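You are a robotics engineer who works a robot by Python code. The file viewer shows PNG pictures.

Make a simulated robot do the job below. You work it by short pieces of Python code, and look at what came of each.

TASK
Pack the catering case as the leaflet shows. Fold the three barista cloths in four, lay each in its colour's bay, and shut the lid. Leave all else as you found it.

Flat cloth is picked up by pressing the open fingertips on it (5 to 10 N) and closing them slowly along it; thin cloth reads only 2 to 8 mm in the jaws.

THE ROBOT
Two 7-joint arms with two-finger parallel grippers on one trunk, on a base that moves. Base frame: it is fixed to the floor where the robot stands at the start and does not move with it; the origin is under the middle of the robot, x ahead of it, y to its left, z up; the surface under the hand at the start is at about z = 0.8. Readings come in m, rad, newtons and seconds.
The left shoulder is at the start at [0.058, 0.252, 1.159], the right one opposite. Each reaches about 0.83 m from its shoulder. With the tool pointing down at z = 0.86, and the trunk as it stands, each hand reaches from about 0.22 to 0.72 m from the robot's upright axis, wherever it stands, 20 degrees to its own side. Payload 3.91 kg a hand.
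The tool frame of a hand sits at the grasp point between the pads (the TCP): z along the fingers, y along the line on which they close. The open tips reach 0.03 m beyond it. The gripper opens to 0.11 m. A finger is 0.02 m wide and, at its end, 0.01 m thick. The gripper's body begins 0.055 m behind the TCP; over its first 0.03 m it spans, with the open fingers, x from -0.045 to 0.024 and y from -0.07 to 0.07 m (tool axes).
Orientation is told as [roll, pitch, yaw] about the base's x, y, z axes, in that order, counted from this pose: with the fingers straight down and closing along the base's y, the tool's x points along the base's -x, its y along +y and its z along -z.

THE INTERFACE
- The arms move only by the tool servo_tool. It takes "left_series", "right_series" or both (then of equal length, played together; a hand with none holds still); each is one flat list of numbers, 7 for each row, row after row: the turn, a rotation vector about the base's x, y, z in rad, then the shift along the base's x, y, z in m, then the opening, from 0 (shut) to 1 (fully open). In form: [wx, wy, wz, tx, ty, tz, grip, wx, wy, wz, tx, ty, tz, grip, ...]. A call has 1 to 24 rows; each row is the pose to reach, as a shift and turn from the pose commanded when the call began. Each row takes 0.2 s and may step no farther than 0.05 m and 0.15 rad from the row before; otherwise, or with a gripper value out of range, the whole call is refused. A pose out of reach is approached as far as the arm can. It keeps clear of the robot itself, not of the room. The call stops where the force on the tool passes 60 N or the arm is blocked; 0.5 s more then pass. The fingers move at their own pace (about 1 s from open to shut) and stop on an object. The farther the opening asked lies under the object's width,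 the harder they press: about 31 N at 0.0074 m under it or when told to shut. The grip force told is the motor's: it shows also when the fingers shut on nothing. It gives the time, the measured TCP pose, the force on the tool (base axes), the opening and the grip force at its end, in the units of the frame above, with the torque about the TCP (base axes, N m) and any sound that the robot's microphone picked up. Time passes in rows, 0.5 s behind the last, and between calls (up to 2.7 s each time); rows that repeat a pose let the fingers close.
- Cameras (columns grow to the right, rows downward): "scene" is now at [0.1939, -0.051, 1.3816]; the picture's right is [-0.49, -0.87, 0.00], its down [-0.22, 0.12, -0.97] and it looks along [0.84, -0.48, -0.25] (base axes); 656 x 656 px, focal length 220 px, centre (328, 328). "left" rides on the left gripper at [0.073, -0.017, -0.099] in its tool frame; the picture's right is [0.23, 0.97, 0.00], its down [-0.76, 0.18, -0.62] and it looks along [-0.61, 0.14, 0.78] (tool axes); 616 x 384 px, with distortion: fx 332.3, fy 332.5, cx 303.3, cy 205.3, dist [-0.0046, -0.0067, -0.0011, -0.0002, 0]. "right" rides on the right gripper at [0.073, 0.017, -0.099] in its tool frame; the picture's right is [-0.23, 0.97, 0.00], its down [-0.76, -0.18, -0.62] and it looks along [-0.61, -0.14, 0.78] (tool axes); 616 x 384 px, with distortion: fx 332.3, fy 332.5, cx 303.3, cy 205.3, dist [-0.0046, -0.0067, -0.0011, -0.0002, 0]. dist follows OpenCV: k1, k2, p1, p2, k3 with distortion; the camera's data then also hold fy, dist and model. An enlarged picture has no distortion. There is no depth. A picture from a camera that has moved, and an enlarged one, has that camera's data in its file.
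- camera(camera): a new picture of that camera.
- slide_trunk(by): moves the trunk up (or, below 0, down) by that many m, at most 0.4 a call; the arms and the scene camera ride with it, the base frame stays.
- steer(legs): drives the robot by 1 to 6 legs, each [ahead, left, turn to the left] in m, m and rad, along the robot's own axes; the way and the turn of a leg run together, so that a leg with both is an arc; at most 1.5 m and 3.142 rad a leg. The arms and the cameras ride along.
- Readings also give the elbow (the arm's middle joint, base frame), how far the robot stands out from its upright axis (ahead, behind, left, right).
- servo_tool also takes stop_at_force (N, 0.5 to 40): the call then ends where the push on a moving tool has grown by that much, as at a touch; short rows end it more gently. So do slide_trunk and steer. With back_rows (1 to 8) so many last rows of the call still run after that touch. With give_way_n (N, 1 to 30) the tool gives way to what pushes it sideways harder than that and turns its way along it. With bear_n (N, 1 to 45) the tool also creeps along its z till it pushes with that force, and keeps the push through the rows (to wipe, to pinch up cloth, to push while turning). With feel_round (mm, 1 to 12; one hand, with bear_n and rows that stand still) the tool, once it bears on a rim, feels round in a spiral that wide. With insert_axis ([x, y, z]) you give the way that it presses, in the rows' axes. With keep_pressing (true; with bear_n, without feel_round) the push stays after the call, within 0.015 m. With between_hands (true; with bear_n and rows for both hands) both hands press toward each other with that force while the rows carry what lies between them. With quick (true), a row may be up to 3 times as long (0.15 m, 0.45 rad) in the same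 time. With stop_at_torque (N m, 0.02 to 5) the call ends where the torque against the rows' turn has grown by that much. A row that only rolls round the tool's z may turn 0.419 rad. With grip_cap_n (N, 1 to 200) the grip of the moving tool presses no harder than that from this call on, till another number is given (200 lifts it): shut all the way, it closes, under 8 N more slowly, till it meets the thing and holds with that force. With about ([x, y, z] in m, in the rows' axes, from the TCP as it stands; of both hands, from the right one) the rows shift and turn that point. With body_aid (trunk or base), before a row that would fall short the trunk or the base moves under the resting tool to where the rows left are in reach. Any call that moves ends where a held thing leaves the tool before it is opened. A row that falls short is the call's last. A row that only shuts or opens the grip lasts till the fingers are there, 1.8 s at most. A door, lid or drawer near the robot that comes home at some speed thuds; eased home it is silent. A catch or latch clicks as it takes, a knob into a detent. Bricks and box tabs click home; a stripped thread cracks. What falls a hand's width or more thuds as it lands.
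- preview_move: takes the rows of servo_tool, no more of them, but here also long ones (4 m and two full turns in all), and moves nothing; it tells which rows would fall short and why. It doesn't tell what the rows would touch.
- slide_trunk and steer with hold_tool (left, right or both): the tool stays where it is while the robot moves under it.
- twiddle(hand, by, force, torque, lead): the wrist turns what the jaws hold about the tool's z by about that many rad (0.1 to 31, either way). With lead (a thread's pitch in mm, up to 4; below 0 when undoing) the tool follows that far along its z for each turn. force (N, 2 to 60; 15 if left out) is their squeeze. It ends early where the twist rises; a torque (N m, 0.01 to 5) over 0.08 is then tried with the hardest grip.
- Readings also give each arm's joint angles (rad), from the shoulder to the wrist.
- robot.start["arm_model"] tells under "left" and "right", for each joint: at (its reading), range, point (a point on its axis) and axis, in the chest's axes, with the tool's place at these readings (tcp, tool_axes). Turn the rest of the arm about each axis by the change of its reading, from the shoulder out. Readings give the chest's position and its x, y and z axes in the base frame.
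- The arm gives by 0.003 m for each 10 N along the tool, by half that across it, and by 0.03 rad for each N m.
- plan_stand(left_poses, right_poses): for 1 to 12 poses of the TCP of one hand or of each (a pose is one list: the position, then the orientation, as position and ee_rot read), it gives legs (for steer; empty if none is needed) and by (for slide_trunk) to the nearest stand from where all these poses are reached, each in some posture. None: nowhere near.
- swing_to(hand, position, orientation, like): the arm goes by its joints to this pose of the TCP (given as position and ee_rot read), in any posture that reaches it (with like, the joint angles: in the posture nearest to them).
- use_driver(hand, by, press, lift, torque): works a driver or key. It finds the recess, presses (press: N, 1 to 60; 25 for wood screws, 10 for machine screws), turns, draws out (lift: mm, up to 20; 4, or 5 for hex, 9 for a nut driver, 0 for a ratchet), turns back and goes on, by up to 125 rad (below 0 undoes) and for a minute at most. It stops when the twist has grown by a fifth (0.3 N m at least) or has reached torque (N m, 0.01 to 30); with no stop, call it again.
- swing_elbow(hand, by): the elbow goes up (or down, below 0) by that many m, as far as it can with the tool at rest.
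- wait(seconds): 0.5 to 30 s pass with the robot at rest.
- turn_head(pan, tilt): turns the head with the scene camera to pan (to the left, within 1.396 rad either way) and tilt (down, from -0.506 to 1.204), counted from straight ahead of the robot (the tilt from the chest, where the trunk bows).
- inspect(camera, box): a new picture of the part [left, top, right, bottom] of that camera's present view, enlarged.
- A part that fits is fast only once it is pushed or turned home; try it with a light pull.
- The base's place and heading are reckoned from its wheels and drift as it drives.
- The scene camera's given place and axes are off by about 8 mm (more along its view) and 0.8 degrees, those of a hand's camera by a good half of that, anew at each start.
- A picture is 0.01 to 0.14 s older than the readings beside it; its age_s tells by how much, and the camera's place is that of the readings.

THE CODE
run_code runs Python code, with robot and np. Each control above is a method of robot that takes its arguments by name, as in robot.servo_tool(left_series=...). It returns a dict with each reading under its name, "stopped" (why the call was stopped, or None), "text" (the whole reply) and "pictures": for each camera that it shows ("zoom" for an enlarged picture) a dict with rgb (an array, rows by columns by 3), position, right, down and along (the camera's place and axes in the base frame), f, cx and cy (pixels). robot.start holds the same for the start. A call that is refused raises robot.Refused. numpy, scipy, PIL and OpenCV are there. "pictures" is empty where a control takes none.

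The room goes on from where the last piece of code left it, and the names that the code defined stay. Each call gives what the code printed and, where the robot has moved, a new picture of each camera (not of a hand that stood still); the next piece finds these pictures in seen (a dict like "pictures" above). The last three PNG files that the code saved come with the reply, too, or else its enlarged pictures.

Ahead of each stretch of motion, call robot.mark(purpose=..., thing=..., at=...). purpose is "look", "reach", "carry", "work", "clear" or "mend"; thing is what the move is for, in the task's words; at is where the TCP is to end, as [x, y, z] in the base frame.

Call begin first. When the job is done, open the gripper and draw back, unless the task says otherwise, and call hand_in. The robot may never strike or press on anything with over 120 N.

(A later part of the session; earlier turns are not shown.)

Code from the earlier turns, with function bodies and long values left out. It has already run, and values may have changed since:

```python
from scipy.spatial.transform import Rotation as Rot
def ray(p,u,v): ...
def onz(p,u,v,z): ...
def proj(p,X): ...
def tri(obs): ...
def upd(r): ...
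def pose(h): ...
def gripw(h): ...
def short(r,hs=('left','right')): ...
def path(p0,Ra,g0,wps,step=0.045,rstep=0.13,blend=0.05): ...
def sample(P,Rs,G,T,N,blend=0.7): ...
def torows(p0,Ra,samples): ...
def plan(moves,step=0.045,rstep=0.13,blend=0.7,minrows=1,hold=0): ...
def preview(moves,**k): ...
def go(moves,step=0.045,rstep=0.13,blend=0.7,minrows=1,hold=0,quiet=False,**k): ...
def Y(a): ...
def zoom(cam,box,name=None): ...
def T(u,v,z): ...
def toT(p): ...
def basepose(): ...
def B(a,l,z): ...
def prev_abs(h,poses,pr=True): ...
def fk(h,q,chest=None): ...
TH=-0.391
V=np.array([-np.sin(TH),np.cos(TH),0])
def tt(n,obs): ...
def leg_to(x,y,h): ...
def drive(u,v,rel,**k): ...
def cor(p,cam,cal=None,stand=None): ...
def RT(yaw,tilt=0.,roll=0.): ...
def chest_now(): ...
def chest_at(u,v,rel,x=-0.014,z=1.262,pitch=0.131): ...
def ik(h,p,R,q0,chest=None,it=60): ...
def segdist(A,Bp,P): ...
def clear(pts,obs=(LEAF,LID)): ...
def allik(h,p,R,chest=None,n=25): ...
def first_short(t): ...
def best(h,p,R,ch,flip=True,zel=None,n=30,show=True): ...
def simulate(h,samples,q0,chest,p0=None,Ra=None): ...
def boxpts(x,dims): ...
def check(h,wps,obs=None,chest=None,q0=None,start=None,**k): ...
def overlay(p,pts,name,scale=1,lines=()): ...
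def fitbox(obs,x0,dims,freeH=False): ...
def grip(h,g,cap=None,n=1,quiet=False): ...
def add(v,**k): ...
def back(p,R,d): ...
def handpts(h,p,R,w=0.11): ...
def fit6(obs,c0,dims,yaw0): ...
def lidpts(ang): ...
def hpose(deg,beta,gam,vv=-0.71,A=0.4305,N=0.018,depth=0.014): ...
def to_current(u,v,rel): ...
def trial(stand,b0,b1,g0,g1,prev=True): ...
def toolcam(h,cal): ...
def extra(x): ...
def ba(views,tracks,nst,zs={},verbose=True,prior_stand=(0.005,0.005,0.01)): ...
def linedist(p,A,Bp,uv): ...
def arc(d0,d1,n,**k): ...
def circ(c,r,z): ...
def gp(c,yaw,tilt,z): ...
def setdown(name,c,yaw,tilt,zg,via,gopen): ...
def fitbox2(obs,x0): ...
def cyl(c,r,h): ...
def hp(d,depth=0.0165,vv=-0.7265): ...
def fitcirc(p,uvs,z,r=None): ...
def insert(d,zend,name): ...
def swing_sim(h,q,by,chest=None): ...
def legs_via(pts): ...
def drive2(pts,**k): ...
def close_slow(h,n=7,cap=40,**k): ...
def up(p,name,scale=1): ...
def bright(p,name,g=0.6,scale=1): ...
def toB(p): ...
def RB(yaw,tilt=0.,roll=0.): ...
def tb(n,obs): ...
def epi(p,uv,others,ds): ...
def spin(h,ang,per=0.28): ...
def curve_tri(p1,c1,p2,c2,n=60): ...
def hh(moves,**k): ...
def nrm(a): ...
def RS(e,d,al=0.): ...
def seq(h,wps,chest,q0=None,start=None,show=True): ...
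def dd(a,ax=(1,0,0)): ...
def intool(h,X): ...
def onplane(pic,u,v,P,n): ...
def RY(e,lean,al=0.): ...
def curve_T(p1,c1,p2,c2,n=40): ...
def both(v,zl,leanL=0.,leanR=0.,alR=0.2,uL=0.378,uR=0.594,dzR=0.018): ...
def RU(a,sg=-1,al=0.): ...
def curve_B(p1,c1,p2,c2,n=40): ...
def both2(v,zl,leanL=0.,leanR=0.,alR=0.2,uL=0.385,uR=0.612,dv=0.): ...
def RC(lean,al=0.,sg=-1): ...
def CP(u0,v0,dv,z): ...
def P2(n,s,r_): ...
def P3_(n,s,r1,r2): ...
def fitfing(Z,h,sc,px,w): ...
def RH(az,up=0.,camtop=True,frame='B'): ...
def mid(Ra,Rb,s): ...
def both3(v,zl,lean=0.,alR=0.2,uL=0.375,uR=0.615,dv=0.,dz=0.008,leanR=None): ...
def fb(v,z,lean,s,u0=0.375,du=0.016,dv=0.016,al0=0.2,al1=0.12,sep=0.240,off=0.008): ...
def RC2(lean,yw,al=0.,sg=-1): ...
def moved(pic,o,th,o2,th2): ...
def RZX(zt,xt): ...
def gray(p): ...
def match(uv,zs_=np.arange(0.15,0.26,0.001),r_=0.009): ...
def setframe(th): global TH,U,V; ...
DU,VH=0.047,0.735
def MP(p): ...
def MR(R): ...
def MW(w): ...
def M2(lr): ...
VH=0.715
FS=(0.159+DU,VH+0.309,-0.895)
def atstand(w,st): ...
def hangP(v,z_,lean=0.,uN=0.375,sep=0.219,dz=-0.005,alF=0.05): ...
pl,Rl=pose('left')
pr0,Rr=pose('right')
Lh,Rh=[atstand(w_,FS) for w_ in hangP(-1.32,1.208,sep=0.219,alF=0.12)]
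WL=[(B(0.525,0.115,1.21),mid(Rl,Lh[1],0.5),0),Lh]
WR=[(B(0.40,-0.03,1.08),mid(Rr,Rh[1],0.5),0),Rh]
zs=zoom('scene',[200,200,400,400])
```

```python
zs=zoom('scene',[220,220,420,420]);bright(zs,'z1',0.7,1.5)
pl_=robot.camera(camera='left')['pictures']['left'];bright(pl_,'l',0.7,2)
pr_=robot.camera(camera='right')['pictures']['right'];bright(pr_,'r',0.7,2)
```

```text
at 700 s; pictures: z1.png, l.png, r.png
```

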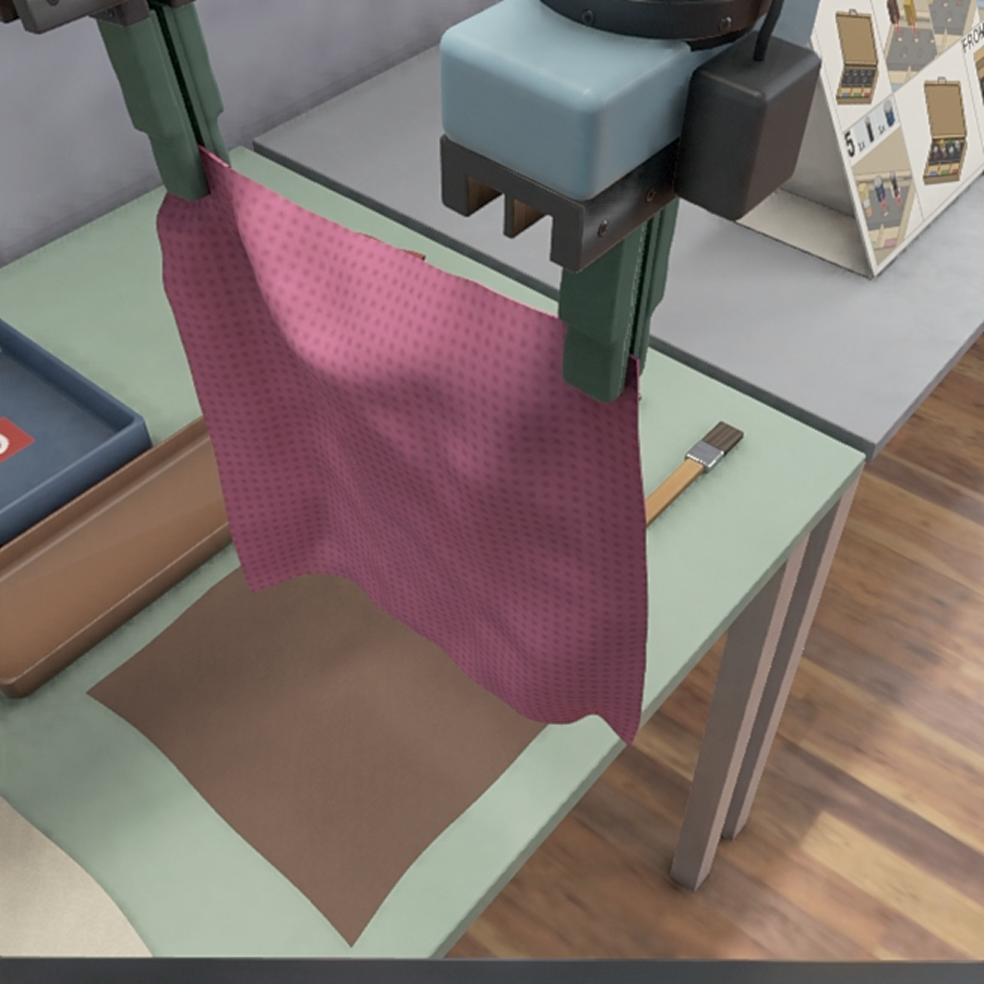

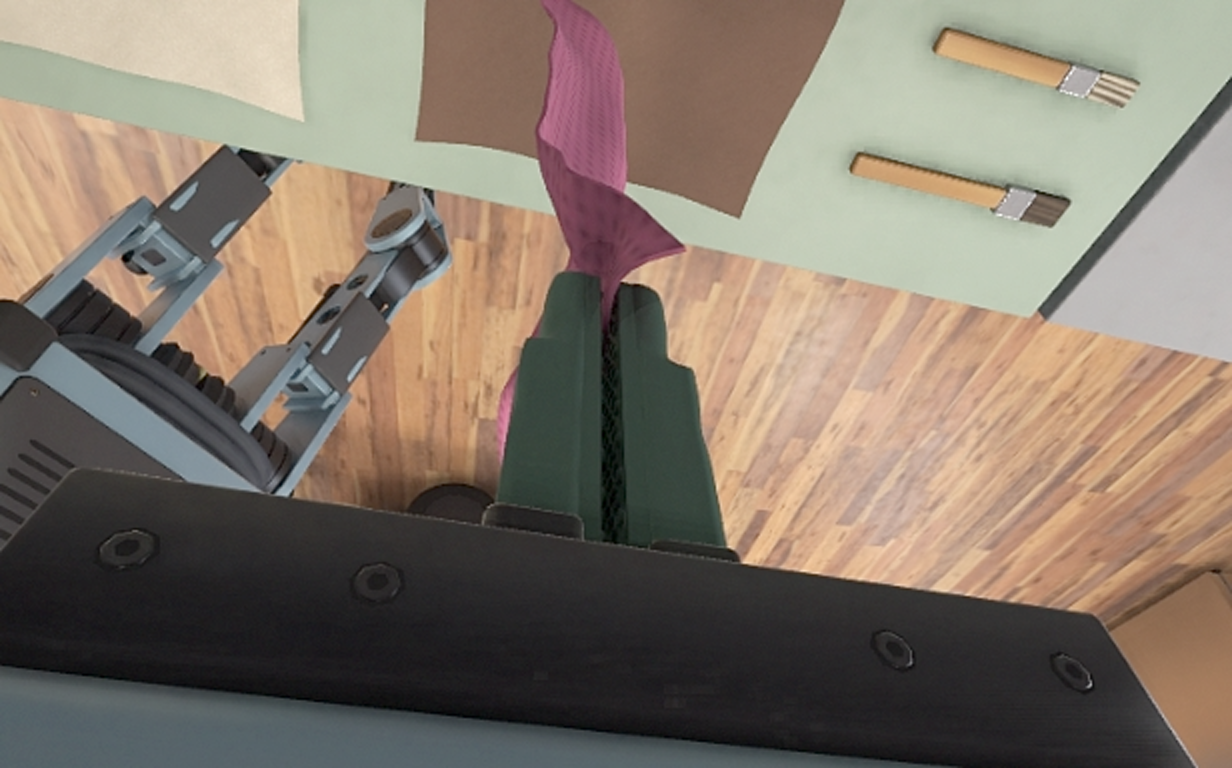

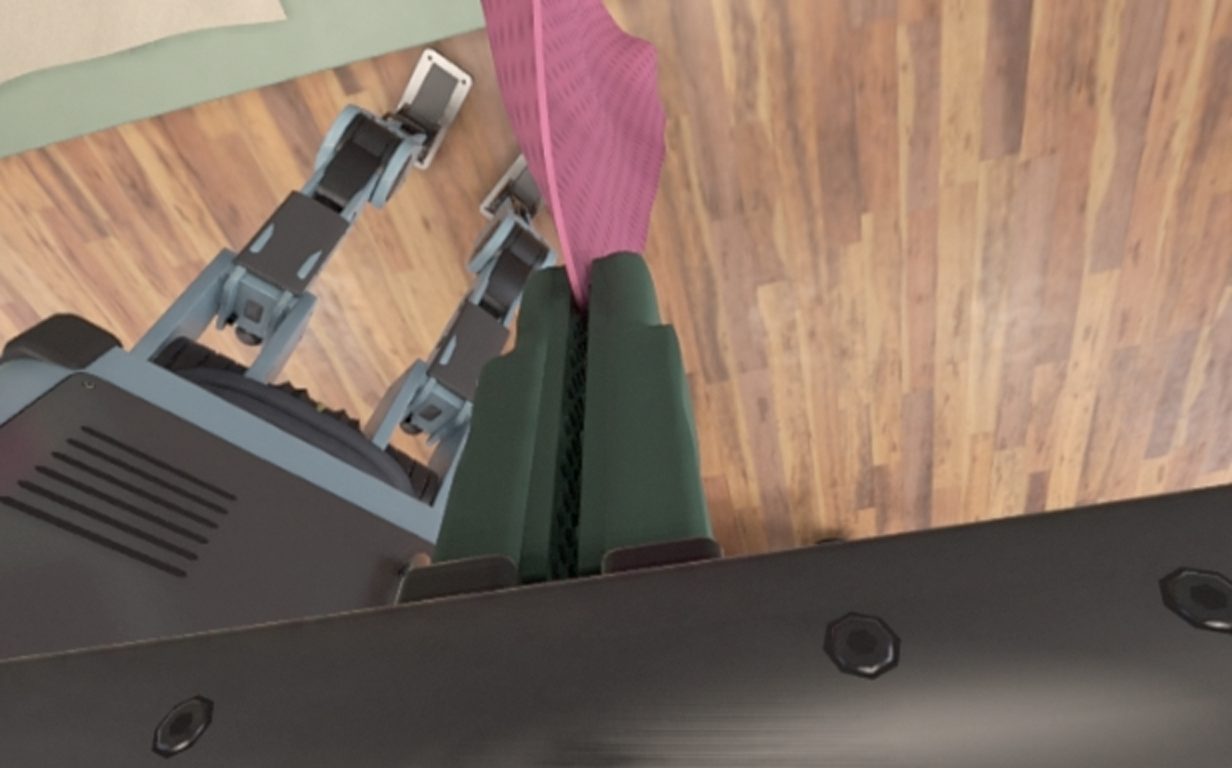

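```python
S_=cor(zs,'scene');L_=cor(pl_,'left');R_=cor(pr_,'right')
for uv in [(864,457),(640,722),(432,957)]: print('S edge',toT(onz(S_,uv[0]/1.5,uv[1]/1.5,0.8)))
for uv in [(2,100),(400,183),(760,260),(1035,316)]: print('L edge',toT(onz(L_,uv[0]/2,uv[1]/2,0.8)))
for uv in [(2,158),(480,28)]: print('R edge',toT(onz(R_,uv[0]/2,uv[1]/2,0.8)))
for uv in [(852,165),(935,42),(740,217),(415,139)]: print('brush/nap',toT(onz(L_,uv[0]/2,uv[1]/2,0.803)))
P0=T(0.5,0.72,1.1)
for n,uv in [('top near',(637,358)),('top by R',(565,323)),('top mid',(380,238)),('top by L',(200,147)),('bot near',(630,744)),('bot mid',(450,655)),('bot far',(251,591))]:
    print(n,toT(onplane(S_,uv[0]/1.5,uv[1]/1.5,P0,V)))
tt('bot far',[(S_,251/1.5,591/1.5),(L_,542/2,2/2)])
tt('bot near',[(S_,630/1.5,744/1.5),(R_,665/2,150/2)])
o,d=ray(L_,686/2,248/2)
for t in(0.11,0.12,0.13,0.14): print('A tip',toT(o+d*t))
```

```text
S edge [0.4434 0.2948 0.8   ]
S edge [0.442  0.6166 0.8   ]
S edge [0.4453 0.8188 0.8   ]
L edge [0.4475 1.1412 0.8   ]
L edge [0.4487 0.8516 0.8   ]
L edge [0.4493 0.5513 0.8   ]
L edge [0.453  0.2892 0.8   ]
R edge [0.459  1.1816 0.8   ]
R edge [0.4573 0.7982 0.8   ]
brush/nap [0.5448 0.5165 0.803 ]
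brush/nap [0.635  0.5029 0.803 ]
brush/nap [0.4846 0.5829 0.803 ]
brush/nap [0.4885 0.84   0.803 ]
top near [0.409  0.72   1.1948]
top by R [0.4391 0.72   1.1945]
top mid [0.5277 0.72   1.1912]
top by L [0.6322 0.72   1.1915]
bot near [0.3913 0.72   0.9642]
bot mid [0.5103 0.72   0.9315]
bot far [0.7012 0.72   0.8357]
bot far [0.632  0.7559 0.9278] [array([ 1.9, -0.8]), array([-1.5, -1.3])]
bot near [0.3944 0.6984 0.9356] [array([10.3, -2.4]), array([-6.4, -4.2])]
A tip [0.6726 0.7116 1.1982]
A tip [0.6678 0.7095 1.1897]
A tip [0.6629 0.7075 1.1812]
A tip [0.6581 0.7055 1.1727]
at 700 s; pictures: none, as the robot has not moved
```

```python
DU=0.047;VH=0.72
robot.mark(purpose='work',thing='pink barista cloth',at=list(map(float,T(0.422,0.553,0.942))))
r=upd(robot.slide_trunk(by=-0.10));short(r)
ph1=[hangP(a,b,alF=0.12,dz=-0.005) for a,b in [(-1.308,1.090),(-1.28,1.066),(-1.222,1.011),(-1.155,0.943)]]
mv={'left':[a[0] for a in ph1],'right':[a[1] for a in ph1]}
t=preview(mv,step=0.018)
if 'every row' in t and not r['stopped']:
    r=go(mv,step=0.018)
    zs=zoom('scene',[250,270,410,430]);bright(zs,'z1',0.7)
```

```text
left: p=[0.8892 0.372  1.1043] rpy=[ 0.003 -0.118  2.678] F=[-0.3, 1.0, -0.6] T=[-0.01, 0.03, 0.02] w=0.0021 gf=9.0 q=[1.984, 0.49, -1.063, 1.571, 1.653, -2.011, -1.141] el=[1.0915, 0.5708, 1.1495]
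right: p=[0.6928 0.4641 1.1102] rpy=[0.002 0.047 2.693] F=[0.2, 0.4, 0.3] T=[0.0, 0.0, 0.04] w=0.0018 gf=31.2 q=[2.073, 0.271, -1.138, 1.944, 1.754, -1.932, -2.323] el=[0.4128, 0.3908, 1.1749]
t=701.8 base=[0.6339, 0.8368, -1.347] chest=[0.6426, 0.7959, 1.1553] trunk=[-0.409, 0.105] stopped=None
14 rows: every row is in reach
left: p=[0.8171 0.2196 0.936 ] rpy=[-0.003 -0.121  2.698] F=[0.0, -1.3, 0.8] T=[0.0, 0.03, 0.0] w=0.0021 gf=9.7 q=[1.929, -0.021, -1.403, 0.611, 1.501, -1.602, -1.614] el=[0.9306, 0.5039, 1.1238]
right: p=[0.6216 0.3148 0.941 ] rpy=[0.    0.045 2.695] F=[-0.1, -0.3, 0.2] T=[0.02, 0.01, 0.01] w=0.0018 gf=31.0 q=[1.916, 0.576, -1.491, 1.754, 1.478, -1.566, -2.864] el=[0.3165, 0.4002, 1.1179]
t=706.1 base=[0.634, 0.8368, -1.347] chest=[0.6426, 0.7951, 1.1575] trunk=[-0.409, 0.105] stopped=None
  left joints allow a turn about the tool's z of: [1.396, -4.538]
  right joints allow a turn about the tool's z of: [5.934, 0.0]
at 706 s; pictures: scene, right, left, z1.png
```

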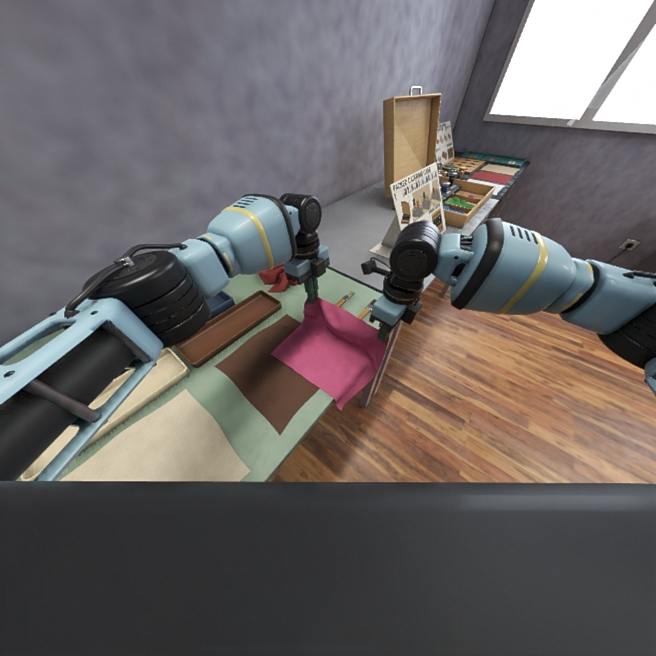

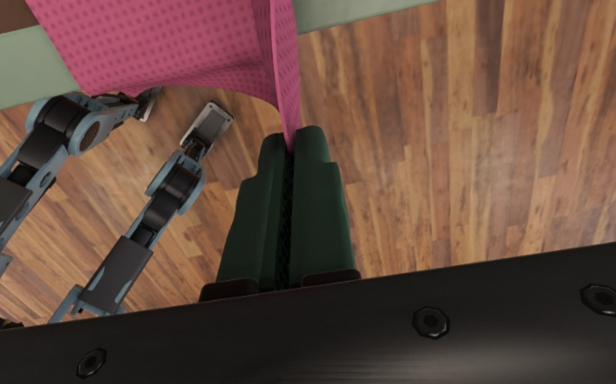

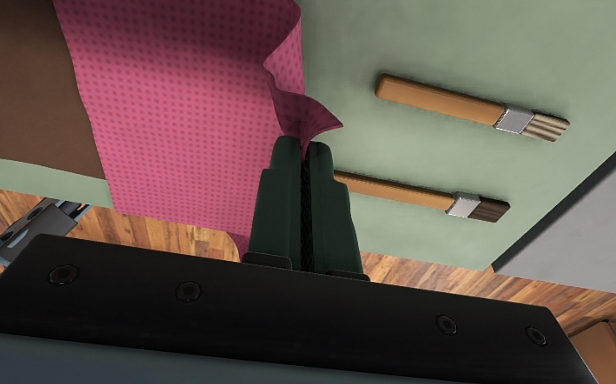

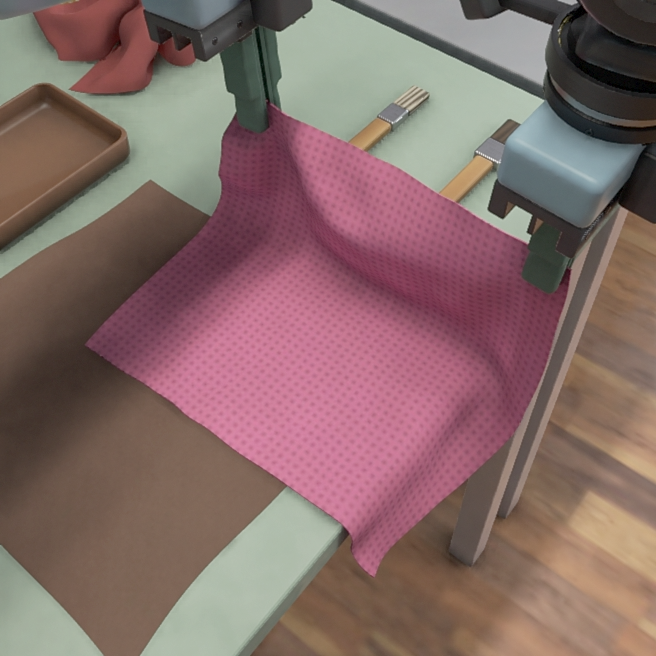

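```python
S_=cor(zs,'scene');L_=cor(seen['left'],'left');R_=cor(seen['right'],'right')
for n,uv,z_ in [('far corner',(86,345),0.802),('hem',(185,415),0.802),('hem',(286,487),0.802),('table edge',(347,528),0.802),('near corner',(374,577),0.775),('far side',(195,238),0.802),('tedge2',(240,650),0.8)]:
    print(n,toT(onz(S_,*uv,z_)))
for uv in [(55,0),(80,95),(106,180),(115,208)]: print('L',toT(onz(L_,*uv,0.802)))
for uv in [(25,0),(42,26),(80,90)]: print('R',toT(onz(R_,*uv,0.802)))
print(toT(pose('left')[0]),toT(pose('right')[0]))
print('top near',toT(onplane(S_,570,273,pose('right')[0],V)))
```

```text
far corner [0.6603 0.7144 0.802 ]
hem [0.5702 0.7108 0.802 ]
hem [0.4882 0.7078 0.802 ]
table edge [0.4438 0.705  0.802 ]
near corner [0.4195 0.709  0.775 ]
far side [0.6704 0.5982 0.802 ]
tedge2 [0.4474 0.7942 0.8   ]
L [0.639  0.7071 0.802 ]
L [0.5761 0.7064 0.802 ]
L [0.4923 0.7028 0.802 ]
L [0.4552 0.7008 0.802 ]
R [0.5114 0.7094 0.802 ]
R [0.496  0.7085 0.802 ]
R [0.4535 0.7089 0.802 ]
[0.6408 0.5525 0.936 ] [0.4233 0.5534 0.941 ]
top near [0.4083 0.5534 0.9209]
at 706 s; pictures: none, as the robot has not moved
```

```python
def fbp(v,z_,lean,s):
    Rz=Rot.from_euler('z',0.045*s).as_matrix()
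    return (T(0.641-0.012*s,v+0.005*s,z_-0.004),Rz@RY((-1,0,0),-lean,0.12),0),(T(0.4225-0.012*s,v,z_),Rz@RY((-1,0,0),-lean,-0.05),0)
print(np.round(fbp(0.55,0.94,0,0)[0][1]-pose('left')[1],2),np.round(fbp(0.55,0.94,0,0)[1][1]-pose('right')[1],2))
ph2=[fbp(0.615,0.935,.25,0.4),fbp(0.668,0.894,.55,0.8),fbp(0.694,0.845,.7,1)]
mv={'left':[a[0] for a in ph2],'right':[a[1] for a in ph2]}
t=preview(mv,step=0.018);hh(mv,step=0.018)
if 'every row' in t:
    robot.mark(purpose='work',thing='pink barista cloth',at=list(map(float,ph2[-1][1][0])))
    r=go(mv,step=0.018)
    zs=zoom('scene',[240,290,380,430]);bright(zs,'z1',0.7)
    print(toT(np.array(r['left_elbow'])))
```

```text
[[-0. -0. -0.]
 [-0.  0. -0.]
 [ 0.  0. -0.]] [[-0. -0.  0.]
 [-0.  0. -0.]
 [ 0.  0.  0.]]
11 rows: every row is in reach
hand-hand gap, pinch distance [(0.041, 0.215), (0.041, 0.216), (0.041, 0.216), (0.042, 0.216), (0.042, 0.216), (0.042, 0.216), (0.042, 0.216), (0.042, 0.216), (0.042, 0.216), (0.042, 0.216), (0.042, 0.216)]
left: p=[0.87   0.3585 0.842 ] rpy=[ 0.701 -0.093  2.658] F=[0.4, 0.1, -0.3] T=[0.04, -0.02, -0.03] w=0.0021 gf=9.1 q=[1.452, 0.813, -1.356, 1.948, 0.888, -0.846, -1.044] el=[1.1548, 0.6736, 1.0124]
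right: p=[0.6697 0.4482 0.8455] rpy=[0.699 0.046 2.773] F=[0.2, 0.4, 0.9] T=[0.0, -0.04, -0.03] w=0.0018 gf=31.2 q=[2.004, 0.054, -2.072, 2.077, 0.965, -1.77, -1.974] el=[0.4845, 0.3988, 1.1237]
t=708.9 base=[0.6339, 0.8368, -1.347] chest=[0.6423, 0.7961, 1.1545] trunk=[-0.409, 0.105] stopped=None
  left joints allow a turn about the tool's z of: [3.316, -5.061]
  right joints allow a turn about the tool's z of: [5.061, -1.222]
[0.748  1.1081 1.0124]
at 709 s; pictures: scene, right, left, z1.png
```

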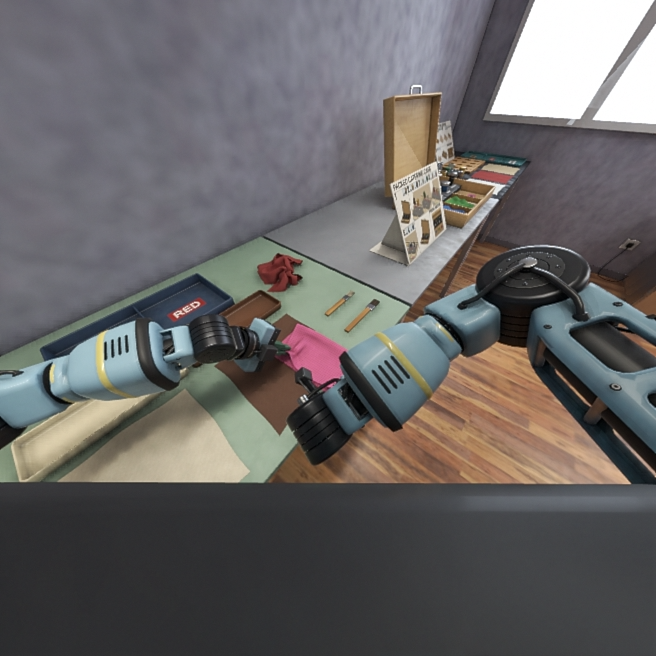

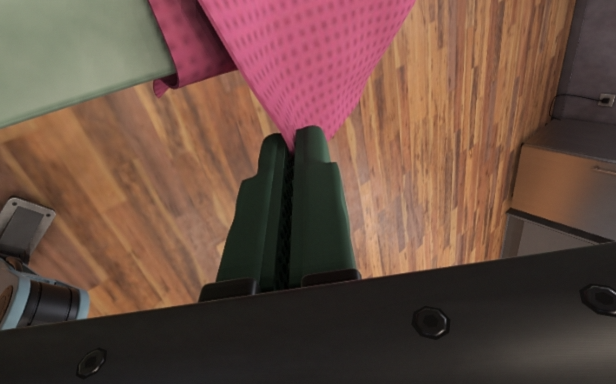

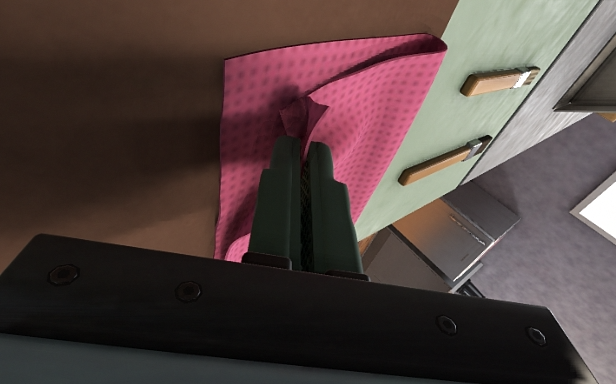

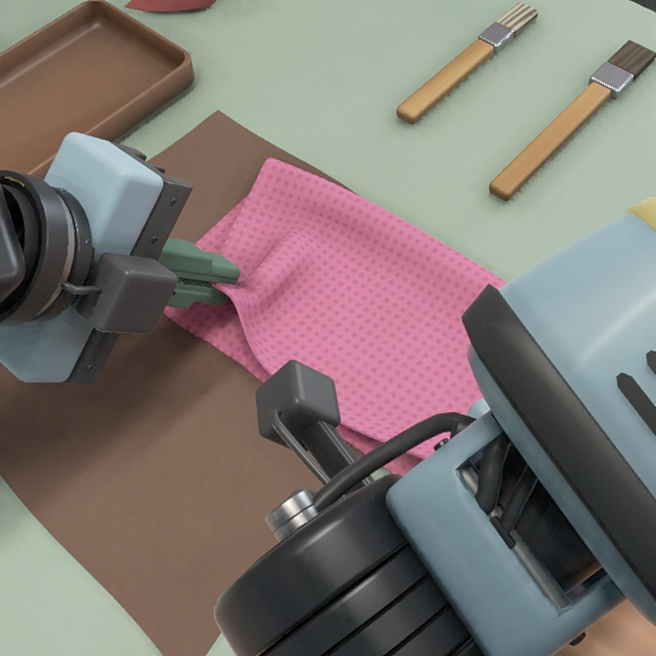

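```python
zl=zoom('left',[200,10,460,200]);bright(zl,'z2',0.6,2)
zr=zoom('right',[130,0,430,190]);bright(zr,'z3',0.7,2)
zs=zoom('scene',[268,318,328,378]);bright(zs,'z1',0.7)
```

```text
at 709 s; pictures: z2.png, z3.png, z1.png
```

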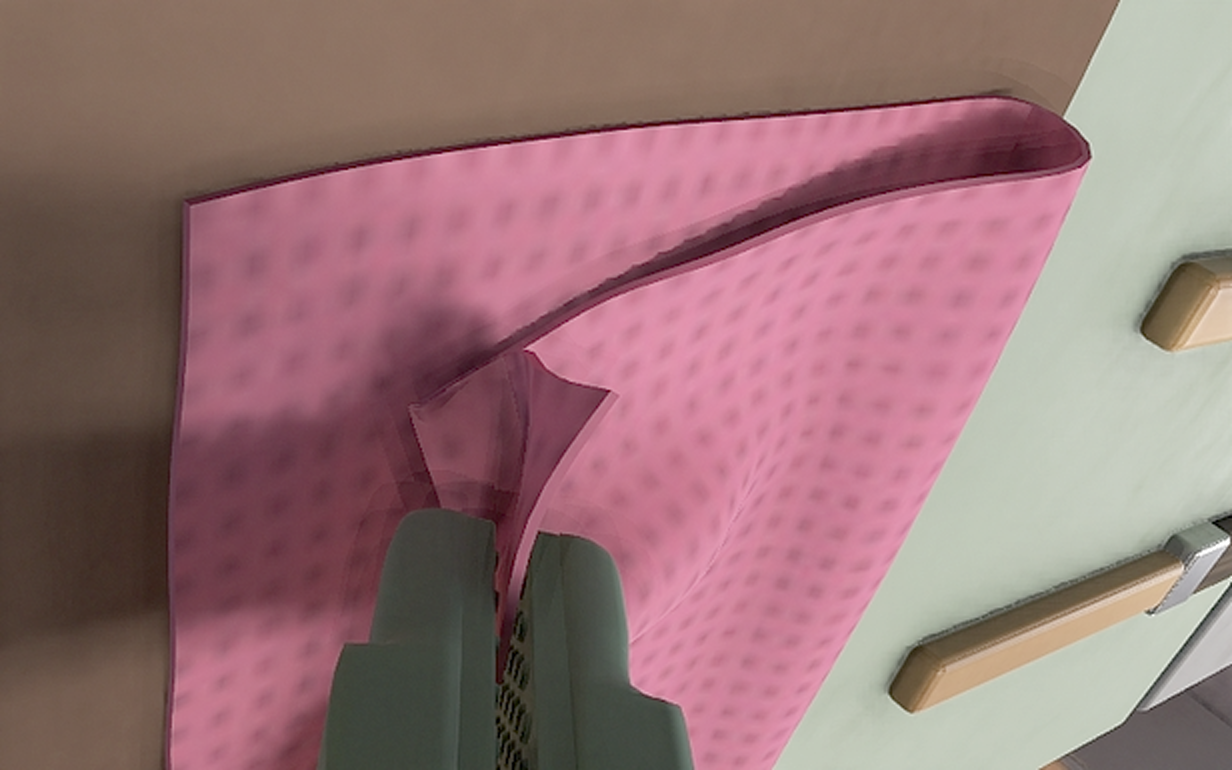

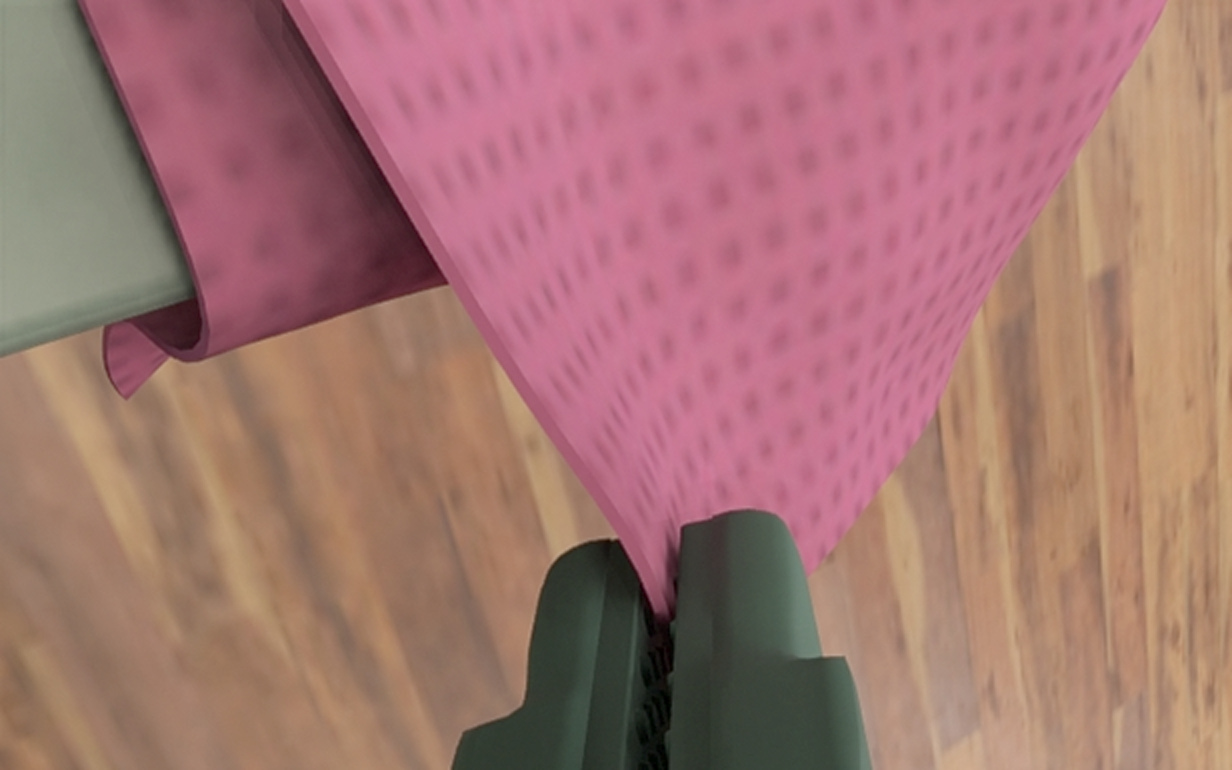

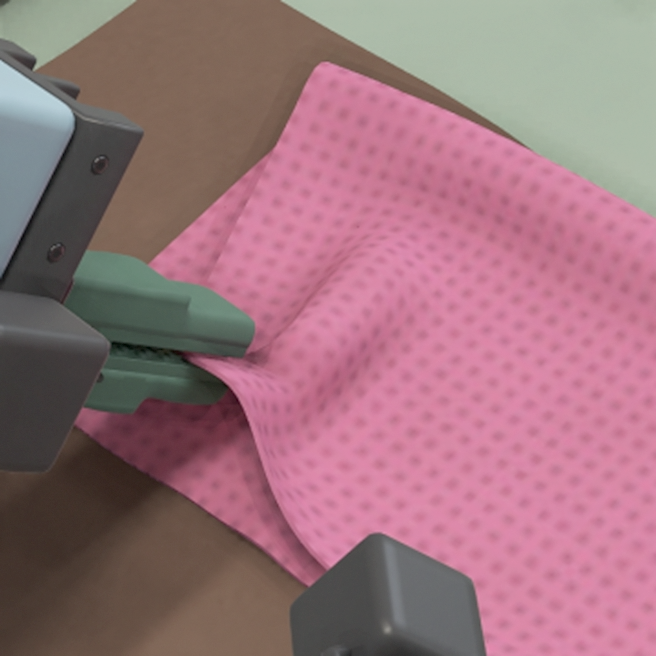

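```python
S_=cor(zs,'scene');L_=cor(zl,'left');R_=cor(zr,'right')
X=tt('fold far',[(S_,322,62),(L_,1090/2,158/2)])
for uv in [(322,62),(480,125),(650,215)]: print('fold S',[toT(onz(S_,*uv,z_)) for z_ in(0.806,0.814)])
for uv in [(1090,158),(950,450),(780,765)]: print('fold L',[toT(onz(L_,uv[0]/2,uv[1]/2,z_)) for z_ in(0.806,0.814)])
for uv,z_ in [((185,202),0.802),((1000,97),0.802),((410,405),0.805),((620,295),0.805),((830,215),0.808)]: print('side L',uv,toT(onz(L_,uv[0]/2,uv[1]/2,z_)))
for uv in [(80,0),(195,290),(285,0)]: print('R',uv,toT(onz(R_,uv[0]/2,uv[1]/2,0.803)))
o,d=ray(R_,128/2,398/2)
for z_ in(0.78,0.76,0.74): print('hanging corner',toT(o+d*(z_-o[2])/d[2]))
for uv,z_ in [((330,570),0.806),((290,520),0.808),((310,585),0.802)]: print('S',uv,toT(onz(S_,*uv,z_)))
```

```text
fold far [0.6716 0.5948 0.818 ] [array([-0.6, -3.3]), array([-4.1,  1.1])]
fold S [array([0.6792, 0.5885, 0.806 ]), array([0.6735, 0.5932, 0.814 ])]
fold S [array([0.629, 0.578, 0.806]), array([0.624 , 0.5829, 0.814 ])]
fold S [array([0.5725, 0.5732, 0.806 ]), array([0.5685, 0.5782, 0.814 ])]
fold L [array([0.6663, 0.5675, 0.806 ]), array([0.67  , 0.5846, 0.814 ])]
fold L [array([0.6166, 0.5608, 0.806 ]), array([0.6245, 0.5784, 0.814 ])]
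fold L [array([0.5392, 0.5585, 0.806 ]), array([0.5536, 0.5763, 0.814 ])]
side L (185, 202) [0.6625 0.7105 0.802 ]
side L (1000, 97) [0.6727 0.592  0.802 ]
side L (410, 405) [0.6413 0.6832 0.805 ]
side L (620, 295) [0.6516 0.6562 0.805 ]
side L (830, 215) [0.6611 0.6276 0.808 ]
R (80, 0) [0.4769 0.7047 0.803 ]
R (195, 290) [0.4533 0.7045 0.803 ]
R (285, 0) [0.4738 0.6869 0.803 ]
hanging corner [0.4423 0.7087 0.78  ]
hanging corner [0.4387 0.7039 0.76  ]
hanging corner [0.4351 0.6991 0.74  ]
S (330, 570) [0.5636 0.705  0.806 ]
S (290, 520) [0.5796 0.7019 0.808 ]
S (310, 585) [0.5664 0.7095 0.802 ]
at 709 s; pictures: none, as the robot has not moved
```

```python
pl,Rl=pose('left');pr0,Rr=pose('right')
pl1=pl+T(0.004,0.002,-0.002);pr1=pr0+T(-0.010,0.005,-0.003)
robot.mark(purpose='work',thing='pink barista cloth',at=list(map(float,pr1)))
r=go({'left':[(pl1,Rl,0)],'right':[(pr1,Rr,0)]},step=0.004,quiet=True);print(r['left_wrist_force'],r['right_wrist_force'],r['stopped'])
zs=zoom('scene',[255,305,345,395]);bright(zs,'z2',0.7)
robot.mark(purpose='clear',thing='pink barista cloth',at=list(map(float,back(pr1,Rr,0.055))))
r=go({'left':[(pl1,Rl,0.11)],'right':[(pr1,Rr,0.11)]},minrows=2,quiet=True)
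r=go({'left':[(back(pl1,Rl,0.055),Rl,0.14)],'right':[(back(pr1,Rr,0.055),Rr,0.14)]},step=0.014)
print(toT(np.array(r['left_elbow'])))
zs=zoom('scene',[255,305,345,395]);bright(zs,'z1',0.7)
```

```text
[-1.1, -0.2, -0.5] [0.2, -0.1, 0.5] None
left: p=[0.8945 0.388  0.8814] rpy=[ 0.698 -0.095  2.661] F=[0.4, 0.0, -0.5] T=[-0.01, -0.02, 0.01] w=0.0152 gf=0.0 q=[1.499, 0.951, -1.342, 2.093, 0.97, -0.876, -1.04] el=[1.1822, 0.7032, 1.046]
right: p=[0.6728 0.4902 0.8844] rpy=[0.697 0.044 2.774] F=[-1.4, -0.4, -0.3] T=[-0.01, 0.0, 0.0] w=0.0158 gf=0.1 q=[2.182, -0.08, -2.075, 2.18, 1.183, -1.723, -1.796] el=[0.5287, 0.4149, 1.1873]
t=712.4 base=[0.6339, 0.8368, -1.347] chest=[0.6416, 0.7961, 1.1568] trunk=[-0.409, 0.105] stopped=None
  left joints allow a turn about the tool's z of: [2.967, -5.061]
  right joints allow a turn about the tool's z of: [4.887, -1.222]
[0.7598 1.1467 1.046 ]
at 712 s; pictures: scene, right, left, z2.png, z1.png
```

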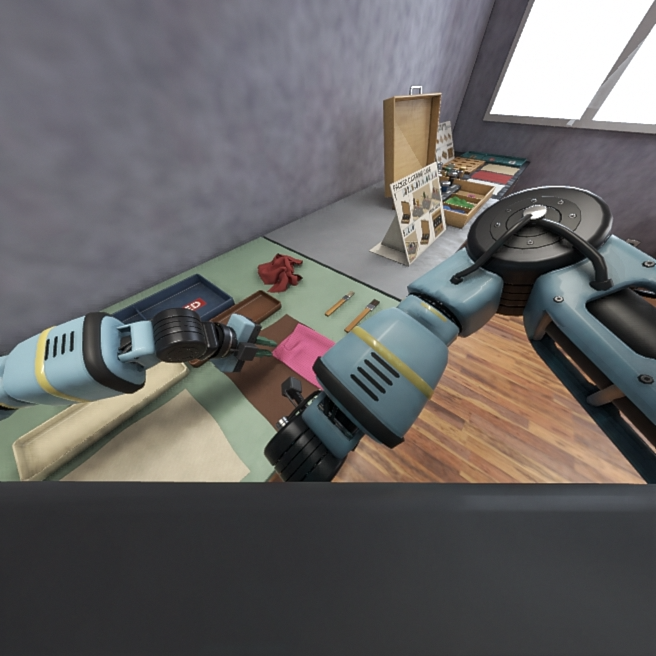

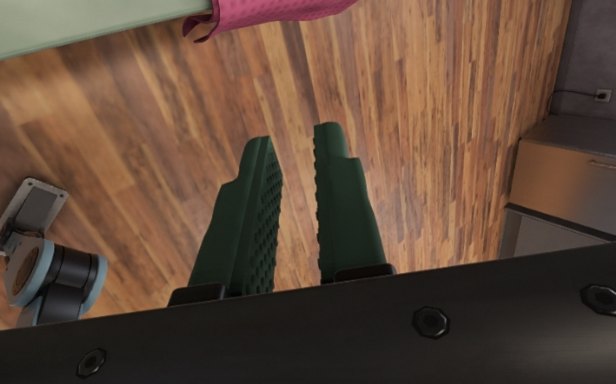

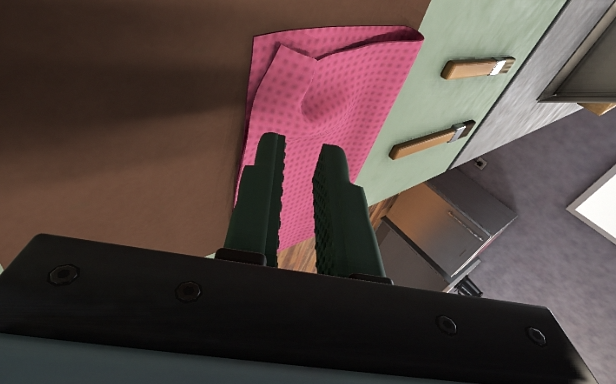

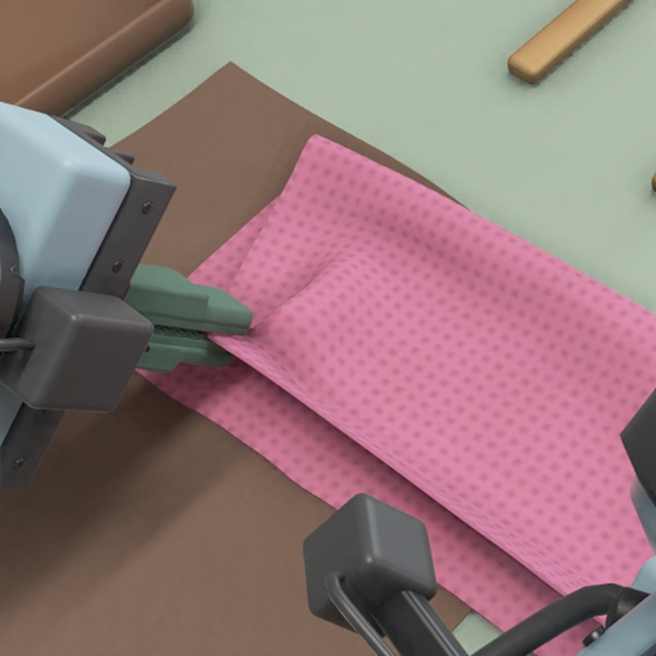

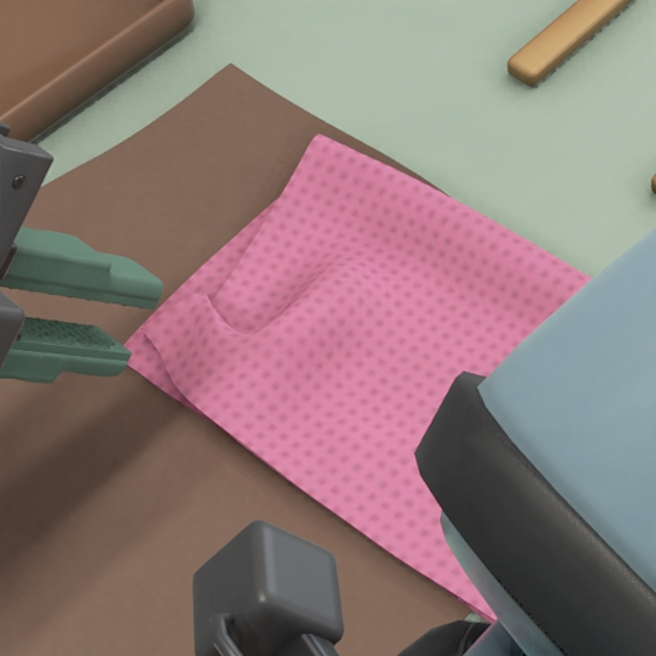

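```python
robot.mark(purpose='clear',thing='pink barista cloth',at=list(map(float,pose('right')[0]+[0,0,0.1])))
r=upd(robot.slide_trunk(by=0.10));short(r)
def RUm(a): return MR(RU(a))
vg=0.642
WR=[(T(0.36+DU,0.68,0.96),RUm(0.3),0.4),(T(0.32+DU,vg+0.005,0.88),RUm(0.95),0.8),(T(0.312+DU,vg,0.775),RUm(1.57),1.0)]
WL=[(T(0.64,0.80,1.04),mid(pose('left')[1],RB(-1.3),0.35),0.14),(B(0.37,0.23,1.07),RB(-1.3),0.2)]
seq('left',WL,chest_now());seq('right',WR,chest_now());hh({'left':WL,'right':WR});t=preview({'left':WL,'right':WR})
if 'every row' in t and not r['stopped']:
    robot.mark(purpose='reach',thing='pink barista cloth',at=list(map(float,WR[-1][0])))
    r=go({'left':WL,'right':WR});print(toT(np.array(r['left_elbow'])))
    zs=zoom('scene',[260,300,380,420]);bright(zs,'z1',0.7)
    pr_=robot.camera(camera='right')['pictures']['right'];bright(pr_,'r',0.6,2)
```

```text
left: p=[0.8917 0.3888 0.9784] rpy=[ 0.695 -0.102  2.66 ] F=[-0.1, 0.6, 0.6] T=[-0.03, 0.0, 0.02] w=0.0152 gf=0.1 q=[1.101, 0.829, -1.18, 1.876, 1.058, -0.916, -1.25] el=[1.1453, 0.7407, 1.1244]
right: p=[0.6727 0.4916 0.9831] rpy=[0.699 0.035 2.77 ] F=[0.4, -0.5, -0.1] T=[0.02, -0.01, 0.0] w=0.0158 gf=0.0 q=[1.904, -0.044, -2.135, 2.044, 1.148, -1.606, -1.943] el=[0.5026, 0.4635, 1.3038]
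t=714.2 base=[0.6339, 0.8368, -1.347] chest=[0.6296, 0.8494, 1.2586] trunk=[-0.509, 0.005] stopped=None
   l [0.64 0.8  1.04] err 0.000 mg 0.44 [ 1.22  0.92 -1.12  2.07  1.15 -1.33 -0.82] el [0.73 1.18 1.16] wr [0.64 0.89 1.21]
   l [0.618 0.883 1.07 ] err 0.000 mg 0.17 [ 1.34  0.88 -1.11  2.12  1.45 -1.84 -0.13] el [0.73 1.16 1.18] wr [0.62 0.88 1.26]
   r [0.407 0.68  0.96 ] err 0.000 mg 0.38 [ 1.58  0.55 -1.77  1.98  1.17 -1.12 -0.94] el [0.08 0.54 1.21] wr [0.35 0.68 1.14]
   r [0.367 0.647 0.88 ] err 0.000 mg 0.44 [ 1.02  0.9  -1.62  2.    0.19 -0.41 -0.7 ] el [-0.06  0.58  1.11] wr [0.21 0.65 0.99]
   r [0.359 0.642 0.775] err 0.000 mg 0.56 [ 0.19  0.43 -0.64  1.26 -0.35  0.65 -0.92] el [-0.06  0.76  0.95] wr [0.17 0.64 0.78]
hand-hand gap, pinch distance [(0.066, 0.24), (0.073, 0.241), (0.084, 0.243), (0.099, 0.246), (0.113, 0.25), (0.115, 0.254), (0.121, 0.258), (0.128, 0.262), (0.137, 0.266), (0.147, 0.269), (0.157, 0.271), (0.168, 0.274), (0.176, 0.277), (0.184, 0.281), (0.204, 0.293), (0.232, 0.31), (0.26, 0.327), (0.282, 0.345), (0.297, 0.362), (0.311, 0.378), (0.325, 0.393), (0.341, 0.409), (0.357, 0.426), (0.376, 0.443)]
24 rows: every row is in reach
left: p=[0.9422 0.5273 1.073 ] rpy=[ 0.01   0.008 -2.647] F=[0.3, -0.2, -0.1] T=[-0.03, 0.02, 0.01] w=0.0214 gf=0.1 q=[1.401, 0.899, -1.169, 2.126, 1.471, -1.805, -0.127] el=[1.1684, 0.728, 1.1955]
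right: p=[0.6021 0.4223 0.7767] rpy=[-1.568 -0.007  1.115] F=[-0.1, -0.3, 0.5] T=[0.02, -0.01, 0.03] w=0.1101 gf=0.1 q=[0.157, 0.403, -0.576, 1.279, -0.443, 0.649, -0.848] el=[0.2848, 0.7182, 0.9459]
t=719.5 base=[0.6339, 0.8368, -1.347] chest=[0.63, 0.8507, 1.2599] trunk=[-0.509, 0.005] stopped=None
  left joints allow a turn about the tool's z of: [2.793, -3.142]
  right joints allow a turn about the tool's z of: [4.712, -2.443]
[0.7366 1.163  1.1955]
at 720 s; pictures: scene, right, left, z1.png, r.png
```

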